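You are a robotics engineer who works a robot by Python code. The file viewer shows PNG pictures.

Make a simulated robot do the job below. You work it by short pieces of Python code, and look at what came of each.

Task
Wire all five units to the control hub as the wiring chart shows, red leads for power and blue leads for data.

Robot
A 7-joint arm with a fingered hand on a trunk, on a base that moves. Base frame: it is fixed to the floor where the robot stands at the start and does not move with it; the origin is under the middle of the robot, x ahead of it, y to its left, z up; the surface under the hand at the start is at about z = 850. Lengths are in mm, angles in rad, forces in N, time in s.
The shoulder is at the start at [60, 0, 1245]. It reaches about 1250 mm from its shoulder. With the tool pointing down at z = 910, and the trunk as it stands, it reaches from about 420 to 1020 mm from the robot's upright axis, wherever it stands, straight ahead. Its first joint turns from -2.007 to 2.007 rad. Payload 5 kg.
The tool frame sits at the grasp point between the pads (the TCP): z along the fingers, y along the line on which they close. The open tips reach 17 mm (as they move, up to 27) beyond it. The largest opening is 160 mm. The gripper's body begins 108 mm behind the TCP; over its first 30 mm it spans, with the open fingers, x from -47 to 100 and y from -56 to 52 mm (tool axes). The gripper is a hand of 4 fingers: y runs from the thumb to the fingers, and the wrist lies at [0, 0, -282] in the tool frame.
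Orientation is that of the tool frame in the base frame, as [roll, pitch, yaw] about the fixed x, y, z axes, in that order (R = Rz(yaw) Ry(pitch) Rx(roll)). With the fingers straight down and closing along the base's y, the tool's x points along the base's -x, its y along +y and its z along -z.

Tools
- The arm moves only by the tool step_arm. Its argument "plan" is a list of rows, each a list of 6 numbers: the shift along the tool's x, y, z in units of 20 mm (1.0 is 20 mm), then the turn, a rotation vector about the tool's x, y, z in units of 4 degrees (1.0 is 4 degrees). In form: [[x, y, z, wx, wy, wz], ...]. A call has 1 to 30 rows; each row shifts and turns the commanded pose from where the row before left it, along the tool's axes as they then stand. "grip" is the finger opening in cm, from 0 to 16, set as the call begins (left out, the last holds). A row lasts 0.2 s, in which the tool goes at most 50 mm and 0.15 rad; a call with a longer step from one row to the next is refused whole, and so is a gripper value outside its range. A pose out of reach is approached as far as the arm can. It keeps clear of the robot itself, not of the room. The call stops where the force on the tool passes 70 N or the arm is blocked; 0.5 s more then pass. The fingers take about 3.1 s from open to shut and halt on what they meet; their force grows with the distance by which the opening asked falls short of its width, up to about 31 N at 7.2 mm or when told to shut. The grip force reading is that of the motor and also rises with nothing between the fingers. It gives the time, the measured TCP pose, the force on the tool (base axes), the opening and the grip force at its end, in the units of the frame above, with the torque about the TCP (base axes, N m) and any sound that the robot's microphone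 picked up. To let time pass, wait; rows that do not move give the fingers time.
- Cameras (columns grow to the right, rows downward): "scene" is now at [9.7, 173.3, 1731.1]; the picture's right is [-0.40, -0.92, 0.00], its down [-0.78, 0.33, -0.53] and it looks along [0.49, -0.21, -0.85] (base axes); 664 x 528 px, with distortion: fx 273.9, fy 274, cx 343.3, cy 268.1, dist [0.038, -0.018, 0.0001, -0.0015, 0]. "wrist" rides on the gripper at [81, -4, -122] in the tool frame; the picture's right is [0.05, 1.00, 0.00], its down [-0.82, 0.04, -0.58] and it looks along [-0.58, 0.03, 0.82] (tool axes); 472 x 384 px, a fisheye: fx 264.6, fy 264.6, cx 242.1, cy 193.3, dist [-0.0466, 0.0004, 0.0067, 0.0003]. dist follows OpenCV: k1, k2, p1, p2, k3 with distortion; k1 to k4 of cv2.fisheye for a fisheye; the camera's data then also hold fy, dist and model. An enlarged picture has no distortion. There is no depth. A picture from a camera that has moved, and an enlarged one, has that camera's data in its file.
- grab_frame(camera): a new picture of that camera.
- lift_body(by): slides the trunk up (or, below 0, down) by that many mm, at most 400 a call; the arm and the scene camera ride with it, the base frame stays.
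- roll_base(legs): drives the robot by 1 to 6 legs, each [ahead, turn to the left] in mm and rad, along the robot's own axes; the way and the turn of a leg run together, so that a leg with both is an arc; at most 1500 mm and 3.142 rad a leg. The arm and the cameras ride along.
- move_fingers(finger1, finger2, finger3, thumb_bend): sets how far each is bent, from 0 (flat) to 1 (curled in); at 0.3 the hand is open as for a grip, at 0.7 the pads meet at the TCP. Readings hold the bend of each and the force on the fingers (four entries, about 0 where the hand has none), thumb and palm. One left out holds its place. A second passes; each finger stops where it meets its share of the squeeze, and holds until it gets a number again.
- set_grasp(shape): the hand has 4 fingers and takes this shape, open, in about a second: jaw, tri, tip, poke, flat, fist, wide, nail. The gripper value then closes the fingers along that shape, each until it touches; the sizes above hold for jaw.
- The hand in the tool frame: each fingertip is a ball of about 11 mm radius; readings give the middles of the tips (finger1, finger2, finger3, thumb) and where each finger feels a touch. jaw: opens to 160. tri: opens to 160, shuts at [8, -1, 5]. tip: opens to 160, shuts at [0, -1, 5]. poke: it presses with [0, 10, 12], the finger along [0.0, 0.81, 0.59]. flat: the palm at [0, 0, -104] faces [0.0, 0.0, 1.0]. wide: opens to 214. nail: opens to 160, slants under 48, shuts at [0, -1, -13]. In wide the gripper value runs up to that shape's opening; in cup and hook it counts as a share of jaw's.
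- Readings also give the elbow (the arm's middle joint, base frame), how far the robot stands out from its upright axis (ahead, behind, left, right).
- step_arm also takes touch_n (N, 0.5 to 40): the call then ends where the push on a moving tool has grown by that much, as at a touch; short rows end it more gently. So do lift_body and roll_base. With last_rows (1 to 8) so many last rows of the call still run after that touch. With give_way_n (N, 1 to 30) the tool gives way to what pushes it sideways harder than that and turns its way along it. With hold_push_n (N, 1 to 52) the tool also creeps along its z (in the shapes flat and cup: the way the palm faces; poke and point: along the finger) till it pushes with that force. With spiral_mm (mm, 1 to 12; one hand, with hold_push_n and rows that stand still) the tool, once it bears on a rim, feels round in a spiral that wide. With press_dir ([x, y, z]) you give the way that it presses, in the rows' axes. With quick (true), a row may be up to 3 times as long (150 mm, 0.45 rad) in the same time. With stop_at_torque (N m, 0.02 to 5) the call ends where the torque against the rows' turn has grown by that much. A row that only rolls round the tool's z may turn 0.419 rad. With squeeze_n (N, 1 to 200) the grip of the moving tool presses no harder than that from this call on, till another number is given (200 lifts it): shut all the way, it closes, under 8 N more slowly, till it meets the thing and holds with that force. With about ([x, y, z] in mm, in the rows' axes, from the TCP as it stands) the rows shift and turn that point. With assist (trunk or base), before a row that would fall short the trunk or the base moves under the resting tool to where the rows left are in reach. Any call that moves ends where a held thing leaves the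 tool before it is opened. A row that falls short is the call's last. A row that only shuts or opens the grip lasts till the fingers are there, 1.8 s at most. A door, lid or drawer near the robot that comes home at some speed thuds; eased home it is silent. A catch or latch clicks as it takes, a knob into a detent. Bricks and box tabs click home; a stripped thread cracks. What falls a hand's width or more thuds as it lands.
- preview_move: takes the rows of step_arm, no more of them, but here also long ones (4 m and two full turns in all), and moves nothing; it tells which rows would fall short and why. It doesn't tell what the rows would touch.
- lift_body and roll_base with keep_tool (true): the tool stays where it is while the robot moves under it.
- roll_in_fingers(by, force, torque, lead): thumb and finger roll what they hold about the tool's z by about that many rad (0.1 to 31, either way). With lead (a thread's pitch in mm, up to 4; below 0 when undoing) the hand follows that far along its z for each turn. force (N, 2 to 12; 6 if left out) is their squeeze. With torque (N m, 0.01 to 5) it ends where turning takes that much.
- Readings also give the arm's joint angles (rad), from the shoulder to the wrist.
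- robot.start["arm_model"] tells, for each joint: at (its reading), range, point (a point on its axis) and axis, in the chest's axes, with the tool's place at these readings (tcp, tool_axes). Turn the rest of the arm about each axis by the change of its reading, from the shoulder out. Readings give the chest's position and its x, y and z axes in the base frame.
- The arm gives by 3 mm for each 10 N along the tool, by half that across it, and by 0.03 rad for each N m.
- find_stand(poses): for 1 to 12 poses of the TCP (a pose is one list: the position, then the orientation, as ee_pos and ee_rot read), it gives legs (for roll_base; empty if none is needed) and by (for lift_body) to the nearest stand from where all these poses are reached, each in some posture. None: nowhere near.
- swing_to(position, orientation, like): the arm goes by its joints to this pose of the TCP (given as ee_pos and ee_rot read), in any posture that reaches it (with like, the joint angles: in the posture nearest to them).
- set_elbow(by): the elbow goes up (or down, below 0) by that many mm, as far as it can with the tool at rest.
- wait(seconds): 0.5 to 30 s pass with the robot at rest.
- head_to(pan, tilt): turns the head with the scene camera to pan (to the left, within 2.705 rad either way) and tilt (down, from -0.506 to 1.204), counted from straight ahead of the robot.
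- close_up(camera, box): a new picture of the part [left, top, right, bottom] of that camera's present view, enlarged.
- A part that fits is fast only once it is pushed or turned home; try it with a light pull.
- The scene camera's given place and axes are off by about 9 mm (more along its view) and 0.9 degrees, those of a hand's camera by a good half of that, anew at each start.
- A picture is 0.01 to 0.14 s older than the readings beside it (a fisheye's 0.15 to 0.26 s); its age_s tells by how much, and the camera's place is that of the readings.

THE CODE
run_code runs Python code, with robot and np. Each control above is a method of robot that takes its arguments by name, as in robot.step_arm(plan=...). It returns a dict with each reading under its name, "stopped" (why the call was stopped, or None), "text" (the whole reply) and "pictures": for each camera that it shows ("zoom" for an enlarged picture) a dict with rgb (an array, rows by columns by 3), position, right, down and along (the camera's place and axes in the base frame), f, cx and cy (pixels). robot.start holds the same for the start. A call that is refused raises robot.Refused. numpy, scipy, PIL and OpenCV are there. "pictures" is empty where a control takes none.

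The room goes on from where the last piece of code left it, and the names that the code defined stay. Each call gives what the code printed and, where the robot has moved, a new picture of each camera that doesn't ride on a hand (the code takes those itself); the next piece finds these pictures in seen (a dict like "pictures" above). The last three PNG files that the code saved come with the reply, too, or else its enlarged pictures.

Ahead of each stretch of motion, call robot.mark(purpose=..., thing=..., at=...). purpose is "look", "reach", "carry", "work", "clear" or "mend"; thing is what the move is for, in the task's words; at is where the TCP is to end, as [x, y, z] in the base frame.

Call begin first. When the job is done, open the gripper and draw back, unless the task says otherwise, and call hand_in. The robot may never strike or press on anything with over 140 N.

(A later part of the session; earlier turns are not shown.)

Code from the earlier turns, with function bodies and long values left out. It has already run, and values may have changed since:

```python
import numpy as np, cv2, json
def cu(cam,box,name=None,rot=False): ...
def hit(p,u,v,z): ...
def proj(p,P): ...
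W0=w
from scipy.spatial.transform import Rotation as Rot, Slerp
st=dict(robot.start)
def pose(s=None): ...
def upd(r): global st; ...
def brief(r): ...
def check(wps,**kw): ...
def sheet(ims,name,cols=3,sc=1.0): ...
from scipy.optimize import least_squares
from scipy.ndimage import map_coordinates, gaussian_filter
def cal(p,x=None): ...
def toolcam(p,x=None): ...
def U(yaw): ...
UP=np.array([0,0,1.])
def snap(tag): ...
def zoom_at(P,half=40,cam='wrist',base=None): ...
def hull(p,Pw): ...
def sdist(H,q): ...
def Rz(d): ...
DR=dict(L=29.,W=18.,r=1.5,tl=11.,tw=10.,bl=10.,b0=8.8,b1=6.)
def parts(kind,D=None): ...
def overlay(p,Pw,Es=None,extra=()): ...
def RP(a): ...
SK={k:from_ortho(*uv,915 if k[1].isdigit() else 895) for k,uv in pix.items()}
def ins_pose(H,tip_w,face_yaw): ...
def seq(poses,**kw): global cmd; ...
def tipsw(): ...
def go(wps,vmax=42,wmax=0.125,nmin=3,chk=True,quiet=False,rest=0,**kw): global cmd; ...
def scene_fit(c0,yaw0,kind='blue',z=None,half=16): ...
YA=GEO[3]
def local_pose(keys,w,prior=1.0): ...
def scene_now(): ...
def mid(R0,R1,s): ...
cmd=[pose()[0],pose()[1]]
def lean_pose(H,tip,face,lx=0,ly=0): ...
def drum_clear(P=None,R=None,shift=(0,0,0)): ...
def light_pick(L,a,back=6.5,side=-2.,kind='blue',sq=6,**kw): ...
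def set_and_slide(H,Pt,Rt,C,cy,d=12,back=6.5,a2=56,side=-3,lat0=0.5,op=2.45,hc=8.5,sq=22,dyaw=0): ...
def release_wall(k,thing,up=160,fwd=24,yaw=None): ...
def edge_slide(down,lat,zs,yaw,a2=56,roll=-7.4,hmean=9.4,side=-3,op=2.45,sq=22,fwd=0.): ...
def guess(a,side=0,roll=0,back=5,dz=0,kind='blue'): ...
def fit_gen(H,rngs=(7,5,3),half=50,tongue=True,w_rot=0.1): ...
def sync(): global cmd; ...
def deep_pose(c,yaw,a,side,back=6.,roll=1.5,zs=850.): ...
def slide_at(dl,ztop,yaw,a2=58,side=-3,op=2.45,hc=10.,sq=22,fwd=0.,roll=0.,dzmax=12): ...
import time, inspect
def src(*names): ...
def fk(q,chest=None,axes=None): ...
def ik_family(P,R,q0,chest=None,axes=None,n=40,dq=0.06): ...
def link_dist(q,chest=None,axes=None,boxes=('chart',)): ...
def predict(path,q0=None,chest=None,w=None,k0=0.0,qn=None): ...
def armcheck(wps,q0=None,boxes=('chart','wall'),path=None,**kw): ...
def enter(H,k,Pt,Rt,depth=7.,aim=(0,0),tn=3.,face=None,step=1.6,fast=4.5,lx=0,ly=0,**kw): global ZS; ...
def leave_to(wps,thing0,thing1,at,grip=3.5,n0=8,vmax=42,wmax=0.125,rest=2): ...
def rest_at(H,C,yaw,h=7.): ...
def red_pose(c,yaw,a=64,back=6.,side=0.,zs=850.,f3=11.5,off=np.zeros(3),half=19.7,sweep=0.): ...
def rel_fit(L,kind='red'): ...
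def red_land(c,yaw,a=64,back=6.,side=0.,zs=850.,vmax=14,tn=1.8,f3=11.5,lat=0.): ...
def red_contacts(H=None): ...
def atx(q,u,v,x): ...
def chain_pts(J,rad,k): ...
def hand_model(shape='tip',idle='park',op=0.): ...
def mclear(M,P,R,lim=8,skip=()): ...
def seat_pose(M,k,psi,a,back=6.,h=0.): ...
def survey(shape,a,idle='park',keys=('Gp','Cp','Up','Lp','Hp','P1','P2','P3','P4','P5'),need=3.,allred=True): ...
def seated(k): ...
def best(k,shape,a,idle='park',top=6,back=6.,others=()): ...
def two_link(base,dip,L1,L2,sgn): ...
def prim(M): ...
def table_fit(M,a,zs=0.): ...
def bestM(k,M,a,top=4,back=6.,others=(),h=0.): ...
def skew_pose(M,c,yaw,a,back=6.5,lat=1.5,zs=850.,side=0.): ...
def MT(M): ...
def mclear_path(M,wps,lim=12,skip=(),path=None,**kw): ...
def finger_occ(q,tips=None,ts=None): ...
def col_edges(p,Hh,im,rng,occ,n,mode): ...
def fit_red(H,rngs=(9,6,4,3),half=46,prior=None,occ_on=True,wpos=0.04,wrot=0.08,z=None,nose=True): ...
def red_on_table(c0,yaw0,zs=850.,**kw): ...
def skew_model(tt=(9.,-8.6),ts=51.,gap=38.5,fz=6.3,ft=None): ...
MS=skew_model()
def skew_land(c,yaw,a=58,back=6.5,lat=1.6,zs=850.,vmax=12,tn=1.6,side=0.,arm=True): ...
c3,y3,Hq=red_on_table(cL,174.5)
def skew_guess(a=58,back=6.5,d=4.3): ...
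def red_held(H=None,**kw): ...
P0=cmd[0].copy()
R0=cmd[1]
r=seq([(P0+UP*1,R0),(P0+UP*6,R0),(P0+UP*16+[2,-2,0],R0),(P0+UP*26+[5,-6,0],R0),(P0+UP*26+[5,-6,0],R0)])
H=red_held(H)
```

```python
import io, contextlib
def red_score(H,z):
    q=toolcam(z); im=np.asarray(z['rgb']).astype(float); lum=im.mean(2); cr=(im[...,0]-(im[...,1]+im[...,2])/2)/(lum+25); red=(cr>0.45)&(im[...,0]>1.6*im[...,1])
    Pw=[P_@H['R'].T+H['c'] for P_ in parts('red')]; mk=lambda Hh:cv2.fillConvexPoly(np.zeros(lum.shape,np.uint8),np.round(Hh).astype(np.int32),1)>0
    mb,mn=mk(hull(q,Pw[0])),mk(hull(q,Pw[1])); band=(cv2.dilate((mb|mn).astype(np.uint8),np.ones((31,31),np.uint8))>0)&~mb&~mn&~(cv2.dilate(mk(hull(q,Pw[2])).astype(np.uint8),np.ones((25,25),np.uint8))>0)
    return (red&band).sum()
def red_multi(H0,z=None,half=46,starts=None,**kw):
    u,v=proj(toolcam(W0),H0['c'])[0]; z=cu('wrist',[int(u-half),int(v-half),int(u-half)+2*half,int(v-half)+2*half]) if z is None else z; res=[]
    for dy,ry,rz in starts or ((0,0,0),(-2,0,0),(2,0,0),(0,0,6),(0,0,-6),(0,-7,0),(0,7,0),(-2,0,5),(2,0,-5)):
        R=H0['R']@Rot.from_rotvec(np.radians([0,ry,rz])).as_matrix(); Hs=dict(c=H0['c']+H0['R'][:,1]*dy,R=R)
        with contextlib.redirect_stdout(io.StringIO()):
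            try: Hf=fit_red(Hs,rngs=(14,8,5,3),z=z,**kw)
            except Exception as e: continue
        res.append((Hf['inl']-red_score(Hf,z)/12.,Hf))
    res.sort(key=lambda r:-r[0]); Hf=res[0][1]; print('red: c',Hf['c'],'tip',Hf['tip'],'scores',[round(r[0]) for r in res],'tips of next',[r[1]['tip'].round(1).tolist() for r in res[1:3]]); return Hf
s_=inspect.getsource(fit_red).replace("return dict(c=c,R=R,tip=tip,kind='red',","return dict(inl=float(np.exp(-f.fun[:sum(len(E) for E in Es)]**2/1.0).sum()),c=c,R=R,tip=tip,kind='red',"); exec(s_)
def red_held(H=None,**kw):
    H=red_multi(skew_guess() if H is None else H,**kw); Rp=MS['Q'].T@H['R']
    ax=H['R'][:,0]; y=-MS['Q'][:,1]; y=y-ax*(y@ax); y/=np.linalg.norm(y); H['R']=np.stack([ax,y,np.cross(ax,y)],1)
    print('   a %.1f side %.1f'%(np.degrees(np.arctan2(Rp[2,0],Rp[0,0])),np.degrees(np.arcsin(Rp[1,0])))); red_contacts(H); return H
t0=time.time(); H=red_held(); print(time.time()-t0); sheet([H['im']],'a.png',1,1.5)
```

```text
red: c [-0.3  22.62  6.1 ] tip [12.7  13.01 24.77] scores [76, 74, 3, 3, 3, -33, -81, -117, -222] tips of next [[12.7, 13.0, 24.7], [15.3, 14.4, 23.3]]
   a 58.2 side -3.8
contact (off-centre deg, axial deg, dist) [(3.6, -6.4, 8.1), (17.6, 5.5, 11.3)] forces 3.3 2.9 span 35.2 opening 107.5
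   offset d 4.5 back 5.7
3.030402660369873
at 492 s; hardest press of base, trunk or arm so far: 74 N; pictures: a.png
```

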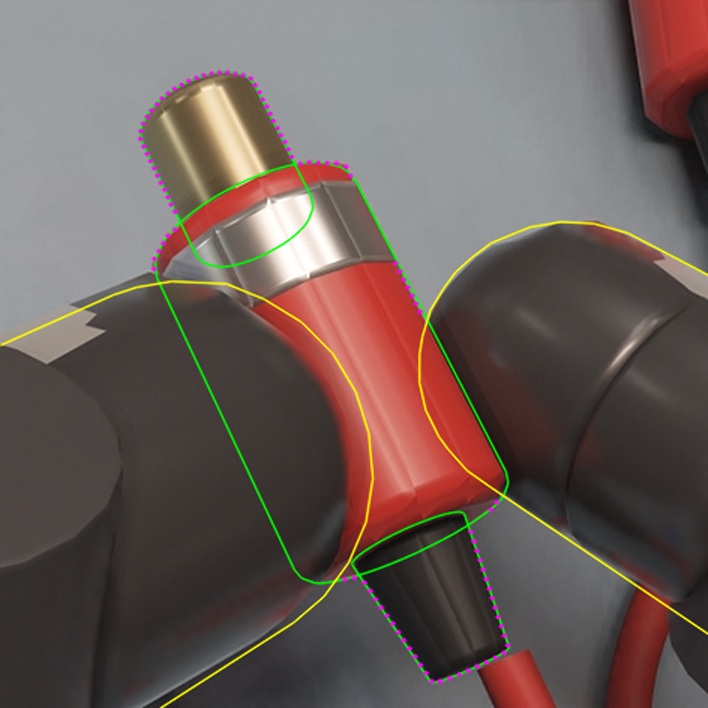

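```python
def pick_face(H,k,faces,lim=16):
    for f in faces:
        print(f,dict(sorted(mclear(MT(MS),*ins_pose(H,SK[k]-10.7*UP,f),lim=lim).items(),key=lambda x:x[1])[:5]))
pick_face(H,'Gp',(110,120,130,135,140,150))
sync(); P0=cmd[0].copy(); R0=cmd[1]; P1,R1=ins_pose(H,SK['Gp']+13*UP,132)
wps=[(P0+[25,-30,50],mid(R0,R1,0.2)),(P1+[-30,40,42],mid(R0,R1,0.8)),(P1,R1)]
print(P1,check(wps,vmax=30),mclear_path(MS,wps,lim=20,vmax=30)); qq=armcheck(wps,vmax=30,boxes=('chart','post2','hub'))
```

```text
110 {'f2/plate': 4.8, 'thumb/unitG': 6.1, 'f2/unitG': 8.2, 'f2/post2': 8.8}
120 {'f2/plate': 5.6, 'thumb/unitG': 6.1, 'f2/unitG': 8.2, 'f2/post2': 12.9}
130 {'thumb/unitG': 6.1, 'f2/plate': 6.5, 'f2/unitG': 8.2, 'thumb/plugGd': 14.6}
135 {'thumb/unitG': 6.1, 'f2/plate': 7.4, 'f2/unitG': 8.2, 'thumb/plugGd': 12.1}
140 {'thumb/unitG': 6.1, 'f2/unitG': 8.2, 'f2/plate': 8.8, 'thumb/plugGd': 9.2}
150 {'thumb/plugGd': 3.4, 'thumb/unitG': 6.1, 'f2/unitG': 8.2, 'thumb/bootGd': 10.3, 'f2/plate': 12.6}
[568.67 179.76 920.37] every row is in reach {'f2/post2': (18.7, '16/16'), 'thumb/plugGd': (18.6, '16/16')}
arm axis distances {'wdrum/post2': (91, '1/16')} end q [-0.6   1.08 -0.05  2.33  0.5  -0.91 -0.68] elbow [ 442.  259. 1589.]
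at 492 s; hardest press of base, trunk or arm so far: 74 N; pictures: scene
```

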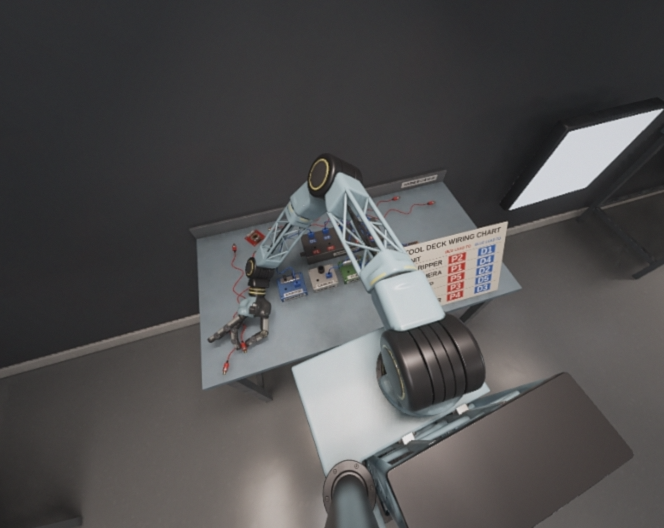

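```python
r=go(wps,vmax=30,rest=2,squeeze_n=16)
def red_status(H,k,keys=None,half=46):
    w=snap('ins '+k); H=red_held(H,half=half); Pt,Rt,ims=local_pose(keys or [k],w); d=(Pt+Rt@H['tip']-SK[k]); Rw=Rt@H['R']
    print('TIP-SOCKET (hub axes)',d@Rz(YA),'axis deg',np.degrees(Rw[:,0]@Rz(YA))[:2],'face %.1f'%np.degrees(np.arctan2(Rw[1,2],Rw[0,2])),'true-read',Pt-pose()[0])
    sheet([w,H['im'],zoom_at(SK[k]+5*UP,30,base=cal(w))]+ims,'a.png',3); return H,Pt,Rt
H,Pt,Rt=red_status(H,'Gp')
```

```text
t 493.7 stop stopped in row 5: the held thing left the tool; the commanded pose is now the measured one pos [433.6, 357.8, 917.0] F [-0.2, 0.6, 0.3] T [-0.02, -0.04, 0.0] q [0.147, 1.335, 0.66, 1.84, -0.035, 0.632, -0.892]
   bend [0.0, 0.57, 0.0, 0.82] ff [0.0, 0.1, 0.0, 0.0, 0.0, 0.0] tips [0.0, 36.1, 8.0] [0.0, 9.5, -9.1] err [0. 0. 0.] [0. 0. 0.]
   >> joints allow a turn about the tool's z of: [4.712, -2.793]
   >> hardest press of base, trunk or arm so far: 74 N
   >> stops so far: 1
   >> stopped in row 5: the held thing left the tool; the commanded pose is now the measured one
red: c [-0.3  22.62  6.1 ] tip [12.7  13.01 24.77] scores [0, 0, 0, 0, 0, 0, 0, 0, 0] tips of next [[12.8, 14.8, 25.6], [12.6, 11.2, 23.9]]
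   a 58.2 side -3.8
contact (off-centre deg, axial deg, dist) [] forces 0.1 0.0 span 31.6 opening 107.3
   offset d 3.3 back 4.9
TIP-SOCKET (hub axes) [-186.66  167.53   25.75] axis deg [-56.07   0.31] face 146.4 true-read [ 0.7  -0.    0.95]
at 494 s; hardest press of base, trunk or arm so far: 74 N; pictures: scene, a.png
```

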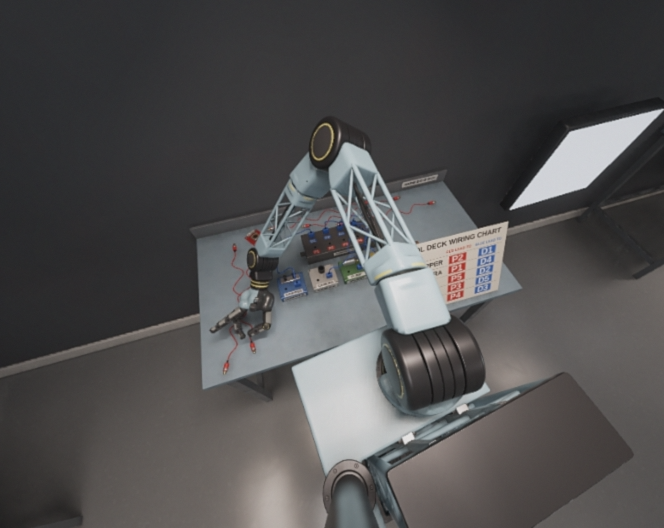

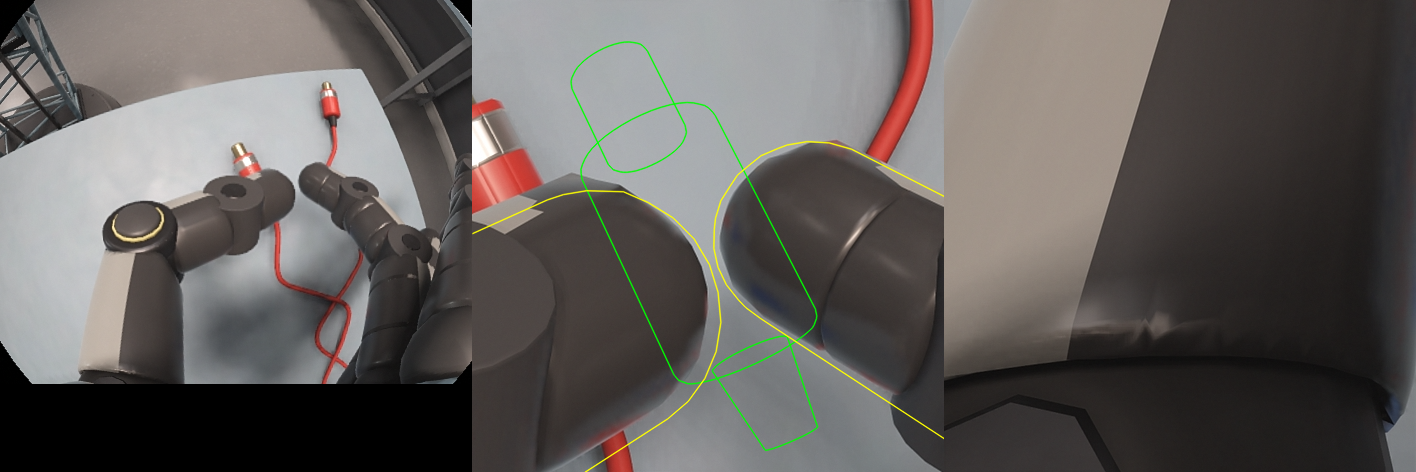

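```python
S=scene_now(); c=hit(S,253,347,858); print(c)
Lr,zz=scene_fit(c,174,'red')
c4,y4,Hq=red_on_table(Lr['c'],Lr['yaw'],rngs=(14,9,5,3))
sheet([zz,Hq['im']],'a.png',2)
```

```text
[416.58 381.03 858.  ]
red [416.34 381.6  858.37] 182.4 0.84 84
red: c [-25.98   3.41  57.04] tip [-9.4  -8.71 70.77] axis [ 0.67 -0.49  0.56] med 0.31 [25, 45, 0]
   lying at [419.17 381.52 860.7 ] yaw 182.1 pitch 1.0
at 494 s; hardest press of base, trunk or arm so far: 74 N; pictures: a.png
```

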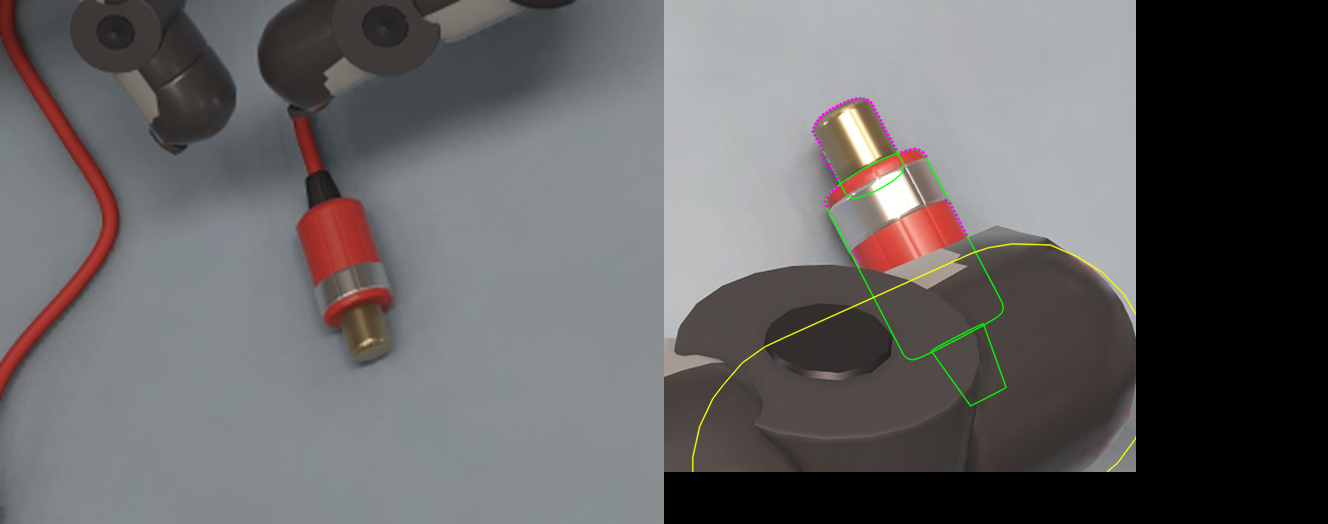

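```python
def skew_hover(c,yaw,a=58,back=5.,h=20.,lat=11.,zs=850.,side=0.):
    Pg,Rg=skew_pose(MS,c,yaw,a,back,1.6,zs,side); return Pg+h*UP+lat*U(yaw+side+90)*h/20,Rg,Pg
c4=(c4+Lr['c'])/2; y4=182.2; sync()
Ph,Rh,Pg=skew_hover(c4,y4); wps=[(Ph,Rh)]
print(check(wps+[(Pg,Rh)]),mclear_path(MS,wps+[(Pg,Rh)],lim=14,skip=('table',))); qq=armcheck(wps+[(Pg,Rh)],boxes=('chart','hub','post2','post1'))
robot.mark(purpose='mend',thing="red power lead for the gripper, near plug",at=[float(v) for v in Pg])
r=upd(robot.move_fingers(finger2=0.485)); print(r['bend'],r['fingertips'])
r=go(wps,vmax=22,rest=2,squeeze_n=30)
w=snap('hover'); c5_,y5_,Hq=red_on_table(c4,y4,rngs=(14,9,5,3)); sheet([w,Hq['im']],'a.png',2)
```

```text
every row is in reach {}
arm axis distances {'wdrum/post2': (56, '5/5'), 'wdrum/post1': (81, '5/5'), 'fore/post2': (104, '5/5')} end q [ 0.08  1.56  0.65  1.55 -0.09  1.   -1.01] elbow [ 561.  -14. 1365.]
[0.0, 0.48, 0.0, 0.82] [[30.4, 126.9, -16.4], [-0.5, 54.5, 6.2], [-30.0, 128.1, -18.2], [0.4, 9.6, -8.4]]
t 496.2 stop None pos [416.0, 343.1, 876.5] F [0.3, -0.34, -0.09] T [-0.01, -0.01, 0.01] q [0.101, 1.518, 0.649, 1.597, -0.089, 0.997, -1.014]
   bend [0.0, 0.48, 0.0, 0.81] ff [0.1, 0.1, 0.0, 0.0, 0.1, 0.1] tips [0.5, 55.1, 5.9] [0.4, 11.1, -11.2] err [ 1.46 -0.36 -0.77] [ 0.02 -0.32  0.18]
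   >> joints allow a turn about the tool's z of: [4.887, -2.443]
   >> hardest press of base, trunk or arm so far: 74 N
   >> stops so far: 1
red: c [-16.16  33.16  21.17] tip [-3.11 25.3  40.61] axis [ 0.53 -0.32  0.79] med 0.45 [43, 40, 33]
   lying at [417.41 381.42 858.1 ] yaw 181.8 pitch -0.4
at 496 s; hardest press of base, trunk or arm so far: 74 N; pictures: scene, a.png
```

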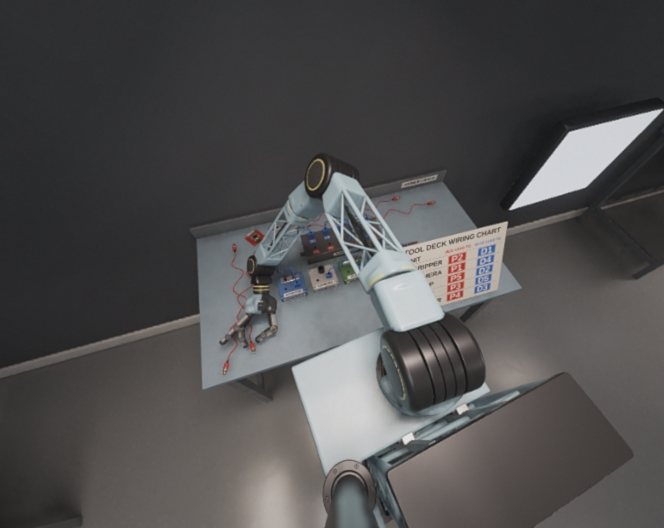

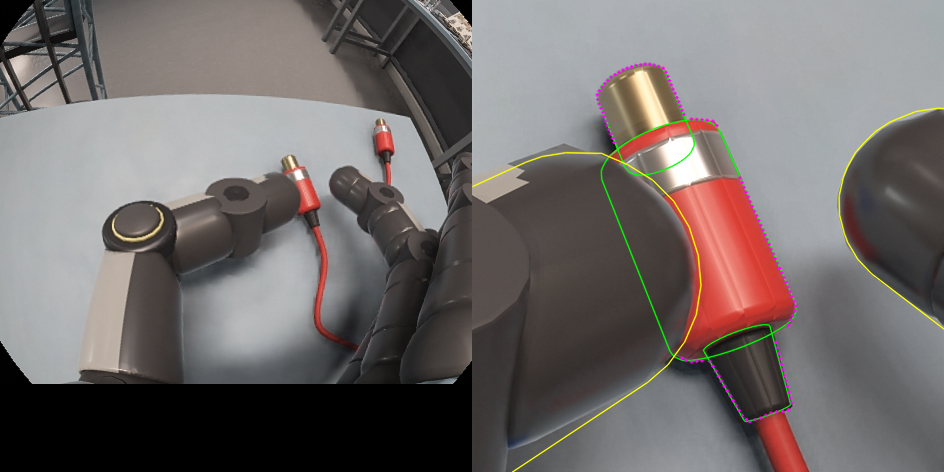

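```python
MS=skew_model((10.8,-10.8),57.); print(MS['beta'],MS['G'],[(a,table_fit(MS,a)) for a in (56,58,60)])
dz=skew_land(c5_,y5_,58,back=5.,lat=1.4)
w=snap('landed'); c3,y3,Hq=red_on_table(c5_,y5_); print('thumb/finger in plug frame',[(tipsw()[i]-c3)@Rz(y3) for i in (3,1)])
if dz is not None and dz<2.5:
    r=upd(robot.move_fingers(finger2=0.66)); brief(r); print((tipsw()-[0,0,850])[:,2])
    H=red_held(skew_guess(58,5,3.6)); sheet([Hq['im'],snap('closed'),H['im']],'a.png',3)
```

```text
26.369342561104645 [ 0.   28.9  -1.83] [(56, (np.float64(12.111861152448117), np.float64(-0.25), {'f2': 0.1, 'f3': 6.1, 'thumb': 0.0, 'palm': 10.5, 'wrist': 57.2})), (58, (np.float64(11.98450622926458), np.float64(-0.75), {'f2': 0.0, 'f3': 3.1, 'thumb': 0.0, 'palm': 8.4, 'wrist': 53.5})), (60, (np.float64(11.847461389966872), np.float64(-1.0), {'f2': 0.0, 'f3': 0.5, 'thumb': 0.0, 'palm': 5.7, 'wrist': 49.3}))]
clearance {}
t 497.4 stop None pos [410.5, 356.3, 859.6] F [0.8, 0.7, 0.4] T [0.02, -0.05, 0.01] q [0.133, 1.574, 0.667, 1.59, -0.068, 0.949, -1.044]
   bend [0.0, 0.48, 0.0, 0.81] ff [0.0, 0.0, 0.1, 0.0, 0.0, 0.0] tips [0.5, 55.1, 5.9] [0.4, 11.1, -11.2] err [-0.45  1.67  0.46] [-0.03  0.28 -0.03]
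   >> joints allow a turn about the tool's z of: [4.887, -2.094]
   >> hardest press of base, trunk or arm so far: 74 N
   >> stops so far: 1
t 499.5 stop None pos [413.5, 353.4, 856.3] F [0.8, 2.2, 9.2] T [0.14, -0.02, -0.01] q [0.136, 1.58, 0.667, 1.583, -0.07, 0.953, -1.051]
   bend [0.0, 0.48, 0.0, 0.79] ff [0.0, 0.0, 0.0, 0.2, 9.4, 0.1] tips [0.5, 55.1, 5.9] [0.2, 6.9, -8.8] err [0. 0. 0.] [ 0.21  0.39 -0.01]
   >> touch: [-, -, -, [-8.4, 9.1, 7.0]]
   >> joints allow a turn about the tool's z of: [4.887, -2.094]
   >> a touch in row 5; it went on from row 7
   >> hardest press of base, trunk or arm so far: 74 N
   >> stops so far: 1
height over plan 1.7 [68.3  16.3  15.38 12.19] xy err [ 2.55 -1.23]
red: c [-1.17 27.78  8.7 ] tip [11.91 19.07 27.76] axis [ 0.53 -0.35  0.77] med 0.83 [16, 16, 8]
   lying at [417.1  382.29 857.42] yaw 180.2 pitch 0.4
thumb/finger in plug frame [array([-5.45, 26.3 ,  4.77]), array([-10.96, -23.63,   8.88])]
t 500.8 stop None pos [411.4, 352.9, 856.2] F [0.5, 1.01, 6.21] T [0.12, 0.0, -0.01] q [0.138, 1.58, 0.665, 1.585, -0.07, 0.949, -1.052]
   bend [0.0, 0.55, 0.0, 0.82] ff [0.1, 7.4, 0.1, 0.0, 5.2, 0.0] tips [0.2, 39.5, 9.0] [-0.5, 10.0, -8.9] err [-2.1 -0.5 -0.1] [ 0.21  0.39 -0.13]
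   >> touch: [-, [-2.1, 34.4, 9.6], -, [0.3, 15.3, 1.2]]
   >> hardest press of base, trunk or arm so far: 74 N
   >> stops so far: 1
[68.2  10.98 15.28 12.24]
red: c [-0.98 23.76  4.41] tip [11.44 12.53 22.57] scores [72, 72, 71, 71, -52, -160, -226, -228, -236] tips of next [[11.4, 12.5, 22.6], [11.4, 12.5, 22.6]]
   a 59.7 side -4.6
contact (off-centre deg, axial deg, dist) [(38.5, 16.6, 5.6), (12.3, 28.3, 11.4)] forces 7.4 5.2 span 34.5 opening 105.5
   offset d 2.9 back 3.2
at 501 s; hardest press of base, trunk or arm so far: 74 N; pictures: scene, a.png
```

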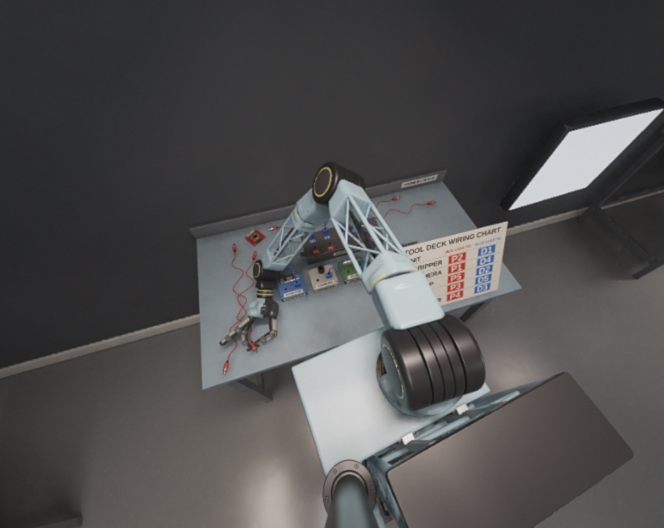

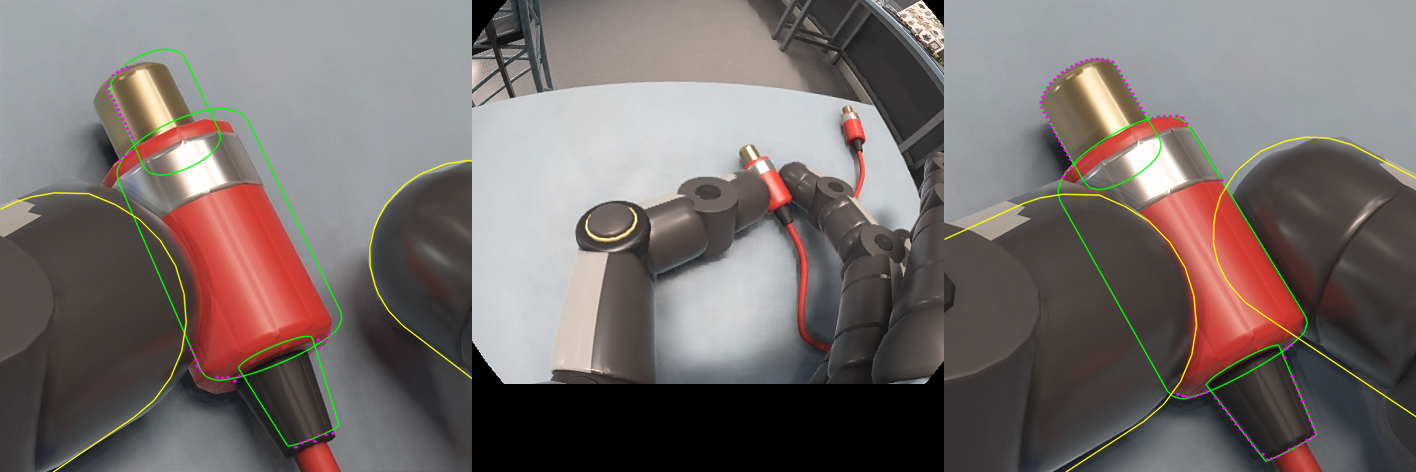

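```python
sync(); P0=cmd[0].copy(); R0=cmd[1]
robot.mark(purpose='carry',thing="red power lead for the gripper, plug for the gripper's power socket",at=[float(v) for v in ins_pose(H,SK['Gp']-10.7*UP,130)[0]])
r=seq([(P0+UP*2,R0),(P0+UP*5,R0),(P0+UP*9,R0),(P0+UP*12,R0),(P0+UP*12,R0),(P0+UP*12,R0)])
H=red_held(H); sheet([snap('lifted'),H['im']],'a.png',2)
```

```text
t 502.1 stop None pos [409.9, 354.8, 866.4] F [-0.43, 0.14, 0.06] T [0.0, 0.03, -0.02] q [0.138, 1.56, 0.67, 1.606, -0.066, 0.948, -1.04]
   bend [0.0, 0.55, 0.0, 0.82] ff [0.0, 5.5, 0.1, 0.1, 5.4, 0.0] tips [0.2, 39.5, 9.0] [-0.5, 10.0, -8.9] err [-1.5  1.9 -1.8] [-0.3  -0.06  0.14]
   >> touch: [-, [-0.2, 32.3, 5.1], -, [-0.6, 16.4, 0.8]]
   >> joints allow a turn about the tool's z of: [4.887, -2.269]
   >> hardest press of base, trunk or arm so far: 74 N
   >> stops so far: 1
red: c [-1.17 23.47  4.67] tip [11.49 12.41 22.77] scores [73, 73, 73, 73, 71, 50, 43, 4, -247] tips of next [[11.5, 12.4, 22.8], [11.5, 12.4, 22.8]]
   a 59.1 side -4.3
contact (off-centre deg, axial deg, dist) [(2.8, 1.1, 8.2), (14.0, 21.1, 11.6)] forces 5.5 5.4 span 34.5 opening 105.6
   offset d 3.3 back 3.4
at 502 s; hardest press of base, trunk or arm so far: 74 N; pictures: scene, a.png
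```

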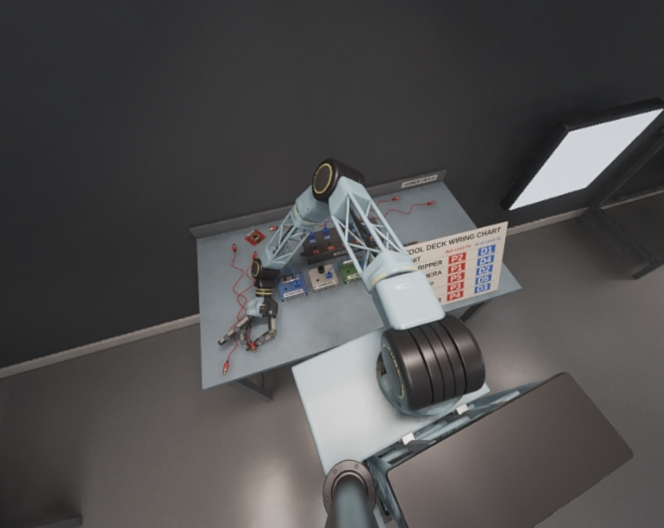

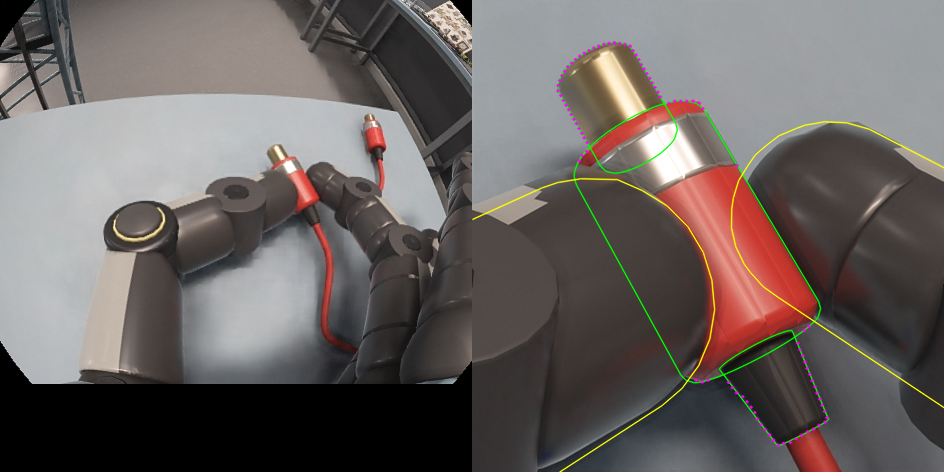

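```python
pick_face(H,'Gp',(120,130,140))
sync(); P0=cmd[0].copy(); R0=cmd[1]; P1,R1=ins_pose(H,SK['Gp']+13*UP,132)
wps=[(P0+[22,-22,58],mid(R0,R1,0.18)),(P1+[-30,40,42],mid(R0,R1,0.8)),(P1,R1)]
print(P1,check(wps,vmax=26,wmax=0.11),mclear_path(MS,wps,lim=16,vmax=26,wmax=0.11)); qq=armcheck(wps,vmax=26,wmax=0.11,boxes=('chart','post2','hub'))
r=go(wps,vmax=26,wmax=0.11,rest=2)
if not r['stopped']: H,Pt,Rt=red_status(H,'Gp')
else: sheet([snap('x')],'a.png',1,2)
```

```text
120 {'f2/plate': 5.5, 'thumb/unitG': 6.6, 'f2/unitG': 8.3, 'f2/post2': 13.9}
130 {'thumb/unitG': 6.5, 'f2/plate': 6.6, 'f2/unitG': 8.3, 'thumb/plugGd': 14.3}
140 {'thumb/unitG': 6.5, 'f2/unitG': 8.3, 'thumb/plugGd': 8.6, 'f2/plate': 9.5}
[569.5  179.43 917.04] every row is in reach {}
arm axis distances {'fore/post2': (108, '1/18'), 'wdrum/post2': (68, '1/18')} end q [-0.43  1.11  0.08  2.35  0.43 -1.06 -0.76] elbow [ 483.  199. 1574.]
t 506.2 stop None pos [568.6, 177.8, 919.1] F [0.21, -0.32, -0.15] T [0.0, 0.04, -0.01] q [-0.436, 1.112, 0.068, 2.347, 0.419, -1.061, -0.749]
   bend [0.0, 0.55, 0.0, 0.82] ff [0.1, 5.4, 0.0, 0.0, 5.0, 0.0] tips [0.8, 38.9, 9.1] [-0.5, 10.0, -8.9] err [-0.9  -1.63  2.06] [ 0.06 -0.08  0.26]
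   >> touch: [-, [-0.5, 32.6, 5.4], -, [-0.9, 16.0, -1.0]]
   >> joints allow a turn about the tool's z of: [3.665, -3.84]
   >> hardest press of base, trunk or arm so far: 74 N
   >> stops so far: 1
red: c [-0.99 22.89  4.7 ] tip [12.73 11.53 21.82] scores [66, 65, 63, 62, 58, 50, 49, 47, -60] tips of next [[12.7, 11.5, 21.9], [12.9, 11.4, 21.6]]
   a 56.1 side -6.0
contact (off-centre deg, axial deg, dist) [(7.4, -3.0, 7.4), (15.1, 14.6, 9.9)] forces 5.4 5.0 span 34.1 opening 105.6
   offset d 3.6 back 3.3
Gp [ 0.98 -2.06  0.  ] 0.16 60 2.48 True
TIP-SOCKET (hub axes) [-2.21 -0.28 15.36] axis deg [-3.25  0.71] face 132.5 true-read [0.48 1.38 0.64]
at 506 s; hardest press of base, trunk or arm so far: 74 N; pictures: scene, a.png
```

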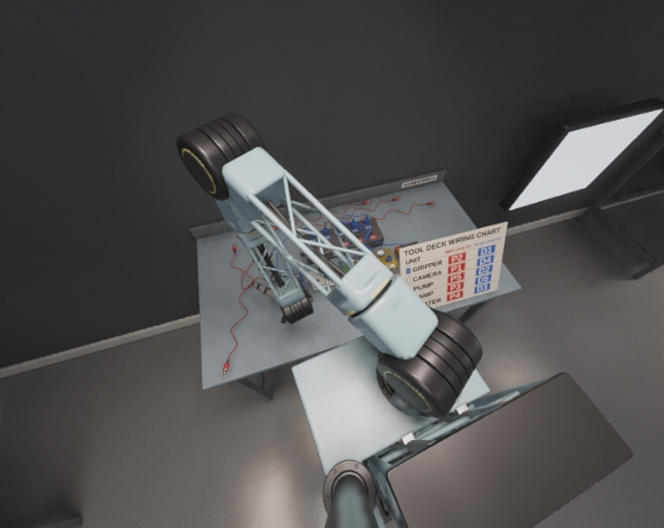

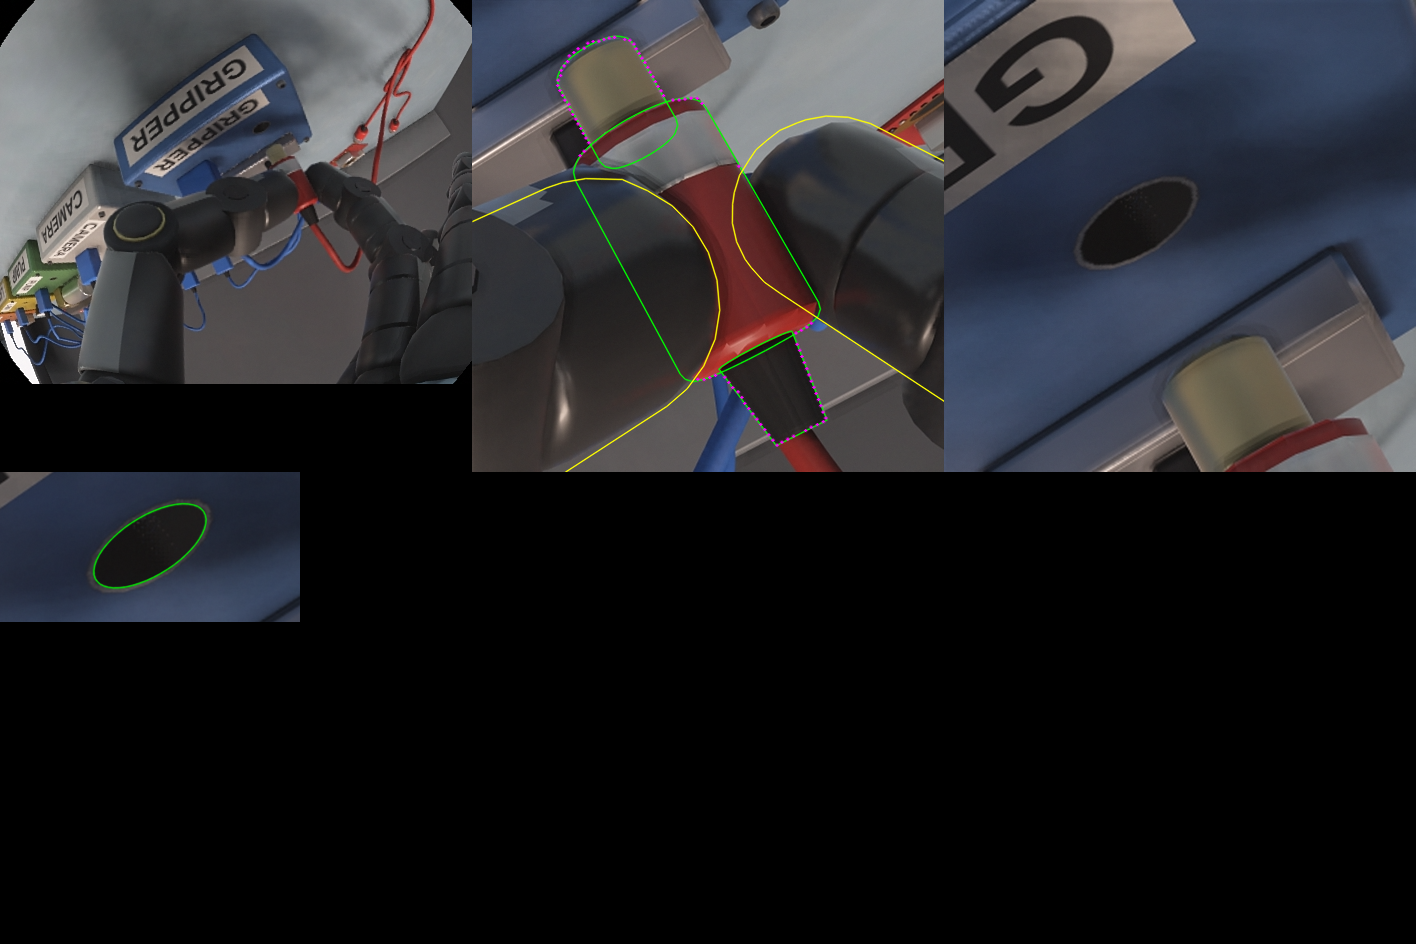

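```python
RING=[4.2,11.3]
def ring_pts(c,R,xr,q,n=25,rr=8.35):
    v=R.T@(q['position']-c); ph0=np.arctan2(v[2],v[1]); ph=ph0+np.radians(np.linspace(-72,72,n))
    return c+np.stack([np.full(n,xr),rr*np.cos(ph),rr*np.sin(ph)],1)@R.T
def fit_red(H,rngs=(9,6,4,3),half=46,prior=None,occ_on=True,wpos=0.04,wrot=0.08,z=None,nose=True,free_ring=False):
    PP=parts('red'); c0,R0=H['c'],H['R']; u,v=proj(toolcam(W0),c0)[0]; u=np.clip(u,half,472-half); v=np.clip(v,half,384-half)
    z=cu('wrist',[int(u-half),int(v-half),int(u-half)+2*half,int(v-half)+2*half]) if z is None else z; q=toolcam(z); im=gaussian_filter(np.asarray(z['rgb']).astype(float),(0.7,0.7,0)); occ=finger_occ(q) if occ_on else []; x=np.zeros(7)
    rg=im[...,0]-im[...,1]
    def M(x):
        R=R0@Rot.from_rotvec(np.radians([0,x[3],x[4]])).as_matrix(); return [P_@R.T+c0+x[:3] for P_ in PP],c0+x[:3],R
    for it,rng in enumerate(rngs):
        Pw,c,R=M(x); Hh=[hull(q,P_) for P_ in Pw]; oc=[(O,3+0.3*rng) for O in occ]
        Es=[col_edges(q,Hh[0],im,rng,oc+[(Hh[2],3)],130,'red'),col_edges(q,Hh[1],im,rng,oc+[(Hh[0],3)],70,'brass') if nose else np.zeros((0,2)),col_edges(q,Hh[2],im,rng,oc+[(Hh[0],4)],50,'dark')]
        RE=[]; ad=np.diff(proj(q,[c,c+R[:,0]]),axis=0)[0]; ad/=np.linalg.norm(ad)
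        for j,sg in ((0,-1),(1,1)):
            uv=proj(q,ring_pts(c,R,RING[j]+x[5+j],q)); rr_=rng+(8 if free_ring and it==0 else 0); s=np.arange(-rr_-1,rr_+1.01,0.5); ids=[]; E=[]
            for i,p in enumerate(uv):
                if any(sdist(O,p[None])[0]<4 for O in occ): continue
                pts=p+s[:,None]*ad; g=sg*np.gradient(map_coordinates(rg,[pts[:,1],pts[:,0]],order=1)); k=int(np.argmax(g[1:-1]))+1
                if g[k]<2.5 or g[k]<g[k-1] or g[k]<=g[k+1]: continue
                ids.append(i); E.append(p+ad*(s[k]+0.25*(g[k-1]-g[k+1])/(g[k-1]-2*g[k]+g[k+1])))
            RE.append((ids,np.array(E).reshape(-1,2)))
        def res(x):
            Pw,c,R=M(x); out=[sdist(hull(q,P_),E)*wt for P_,E,wt in zip(Pw,Es,(1,1,0.6)) if len(E)]
            for j,(ids,E) in enumerate(RE):
                if len(ids):
                    cv=proj(q,ring_pts(c,R,RING[j]+x[5+j],q)); tn=np.array([-ad[1],ad[0]]); o=np.argsort(cv@tn); out.append((E@ad-np.interp(E@tn,(cv@tn)[o],(cv@ad)[o]))*0.8)
            return np.concatenate(out+[x[:3]*wpos,x[3:5]*wrot,x[5:]*(0.02 if free_ring else 50)]+([np.array(prior(c,R))] if prior else []))
        f=least_squares(res,x,loss='soft_l1',f_scale=0.6); x=f.x
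    Pw,c,R=M(x); tip=c+R[:,0]*(DR['L']/2+DR['tl']); ne=sum(len(E) for E in Es)+sum(len(E) for _,E in RE)
    print('red: c',c,'tip',tip,'axis',R[:,0],'med %.2f'%np.median(abs(f.fun)),[len(E) for E in Es],[len(E) for _,E in RE],'ring',RING+x[5:] if free_ring else '')
    im_=overlay(q,Pw,Es+[E for _,E in RE],occ)
    for j in (0,1): cv2.polylines(im_,[np.round(proj(q,ring_pts(c,R,RING[j]+x[5+j],q))).astype(np.int32)],False,(0,255,255),1)
    return dict(inl=float(np.exp(-f.fun[:ne]**2/1.0).sum()),c=c,R=R,tip=tip,kind='red',im=im_,z=z,ring=RING+x[5:])
Hf=fit_red(H,rngs=(6,4,3),z=H['z'],free_ring=True); Rp=MS['Q'].T@Hf['R']; print('a %.1f side %.1f'%(np.degrees(np.arctan2(Rp[2,0],Rp[0,0])),np.degrees(np.arcsin(Rp[1,0]))))
sheet([Hf['im']],'a.png',1,2.2)
```

```text
red: c [-1.06 22.92  4.75] tip [12.76 11.52 21.76] axis [ 0.56 -0.46  0.69] med 0.29 [31, 42, 34] [13, 20] ring [ 4.8 11.8]
a 55.8 side -6.2
at 506 s; hardest press of base, trunk or arm so far: 74 N; pictures: a.png
```

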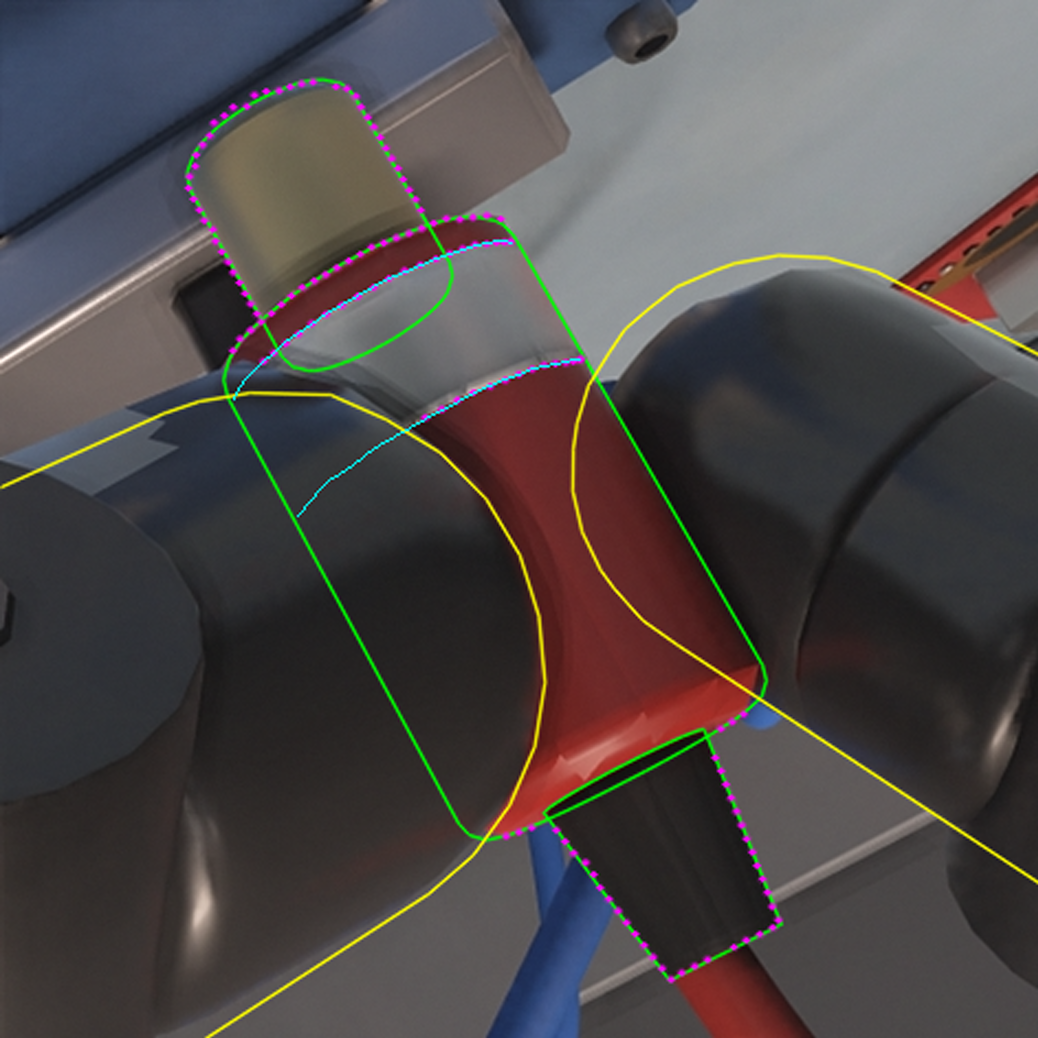

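```python
RING=[4.8,11.8]
def squareH(H):
    ax=H['R'][:,0]; y=-MS['Q'][:,1]; y=y-ax*(y@ax); y/=np.linalg.norm(y); H['R']=np.stack([ax,y,np.cross(ax,y)],1); return H
H=squareH(Hf); FACE=132
robot.mark(purpose='work',thing="red power lead for the gripper, into the gripper's power socket",at=[float(v) for v in ins_pose(H,SK['Gp']-10.7*UP,FACE)[0]])
r=enter(H,'Gp',Pt,Rt,depth=7,aim=(0,0),tn=2.5,face=FACE,step=1.4)
def red_look(H,k):
    w=snap('in '+k); Hn=red_held(H,nose=False,starts=((0,0,0),(0,-5,0),(0,5,0),(0,0,4),(0,0,-4))); sheet([w,Hn['im'],zoom_at(SK[k]+3*UP,26,base=cal(w))],'a.png',3); return Hn
Hn=red_look(H,'Gp')
```

```text
t 508.3 stop stopped in row 8: the force on the tool changed by as much as was asked; the commanded pose now lies on the row's line, as far along as the tool got pos [569.8, 179.8, 900.6] F [-1.2, -0.2, -0.1] T [-0.03, 0.0, 0.02] q [-0.475, 1.189, 0.065, 2.314, 0.468, -1.161, -0.733]
   bend [0.0, 0.55, 0.0, 0.82] ff [0.0, 5.7, 0.0, 0.0, 6.3, 0.0] tips [0.8, 38.9, 9.1] [-0.5, 10.0, -8.9] err [0. 0. 0.] [ 0.02 -0.35 -0.08]
   >> touch: [-, [-1.4, 32.7, 5.4], -, [-0.1, 14.6, 1.9]]
   >> joints allow a turn about the tool's z of: [3.491, -3.491]
   >> hardest press of base, trunk or arm so far: 74 N
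   >> stops so far: 1
   >> stopped in row 8: the force on the tool changed by as much as was asked; the commanded pose now lies on the row's line, as far along as the tool got
depth about 2.6
red: c [-1.28 23.01  5.08] tip [12.85 11.97 22.07] scores [86, 85, 85, 85, 85] tips of next [[12.9, 11.9, 22.0], [12.9, 11.9, 22.0]]
   a 54.9 side -5.4
contact (off-centre deg, axial deg, dist) [(12.7, -7.9, 7.5), (19.0, 28.5, 11.7)] forces 5.7 6.3 span 34.1 opening 105.5
   offset d 4.1 back 3.3
at 508 s; hardest press of base, trunk or arm so far: 74 N; pictures: scene, a.png
```

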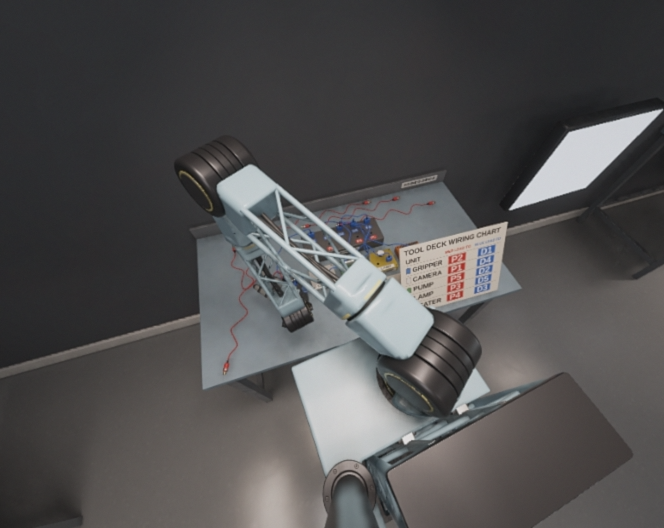

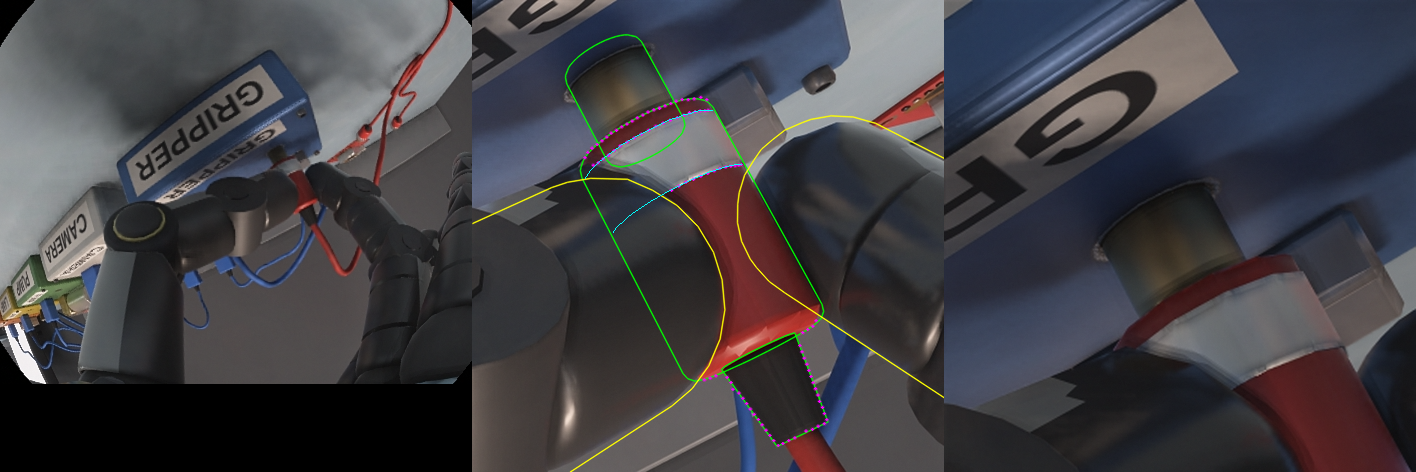

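```python
z0=pose()[0][2]; P0=cmd[0].copy(); R0=cmd[1]
r=seq([(P0-UP*x,R0) for x in np.arange(1.2,6.1,1.2)],touch_n=5.0); print('went %.1f'%(z0-r['ee_pos'][2]))
Hn=red_look(Hn,'Gp')
```

```text
t 510.0 stop stopped in row 5: the force on the tool changed by as much as was asked; the commanded pose now lies on the row's line, as far along as the tool got pos [568.9, 178.4, 897.1] F [-0.4, -0.5, 1.2] T [0.0, 0.0, -0.05] q [-0.476, 1.196, 0.065, 2.311, 0.468, -1.164, -0.73]
   bend [0.0, 0.55, 0.0, 0.82] ff [0.0, 5.5, 0.0, 0.0, 6.3, 0.1] tips [0.8, 38.9, 9.1] [-0.5, 10.0, -8.9] err [0. 0. 0.] [ 0.02 -0.35 -0.14]
   >> touch: [-, [-0.3, 31.4, 4.9], -, [1.7, 15.0, 1.6]]
   >> joints allow a turn about the tool's z of: [3.491, -3.491]
   >> hardest press of base, trunk or arm so far: 74 N
   >> stops so far: 1
   >> stopped in row 5: the force on the tool changed by as much as was asked; the commanded pose now lies on the row's line, as far along as the tool got
went 3.5
red: c [-1.43 23.21  5.  ] tip [12.7  12.05 21.9 ] scores [85, 85, 85, 85, 85] tips of next [[12.7, 12.0, 21.9], [12.7, 12.0, 21.9]]
   a 54.9 side -5.8
contact (off-centre deg, axial deg, dist) [(5.7, -0.8, 8.7), (10.2, 31.5, 11.8)] forces 5.5 6.3 span 34.1 opening 105.8
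   offset d 4.1 back 3.0
at 510 s; hardest press of base, trunk or arm so far: 74 N; pictures: scene, a.png
```

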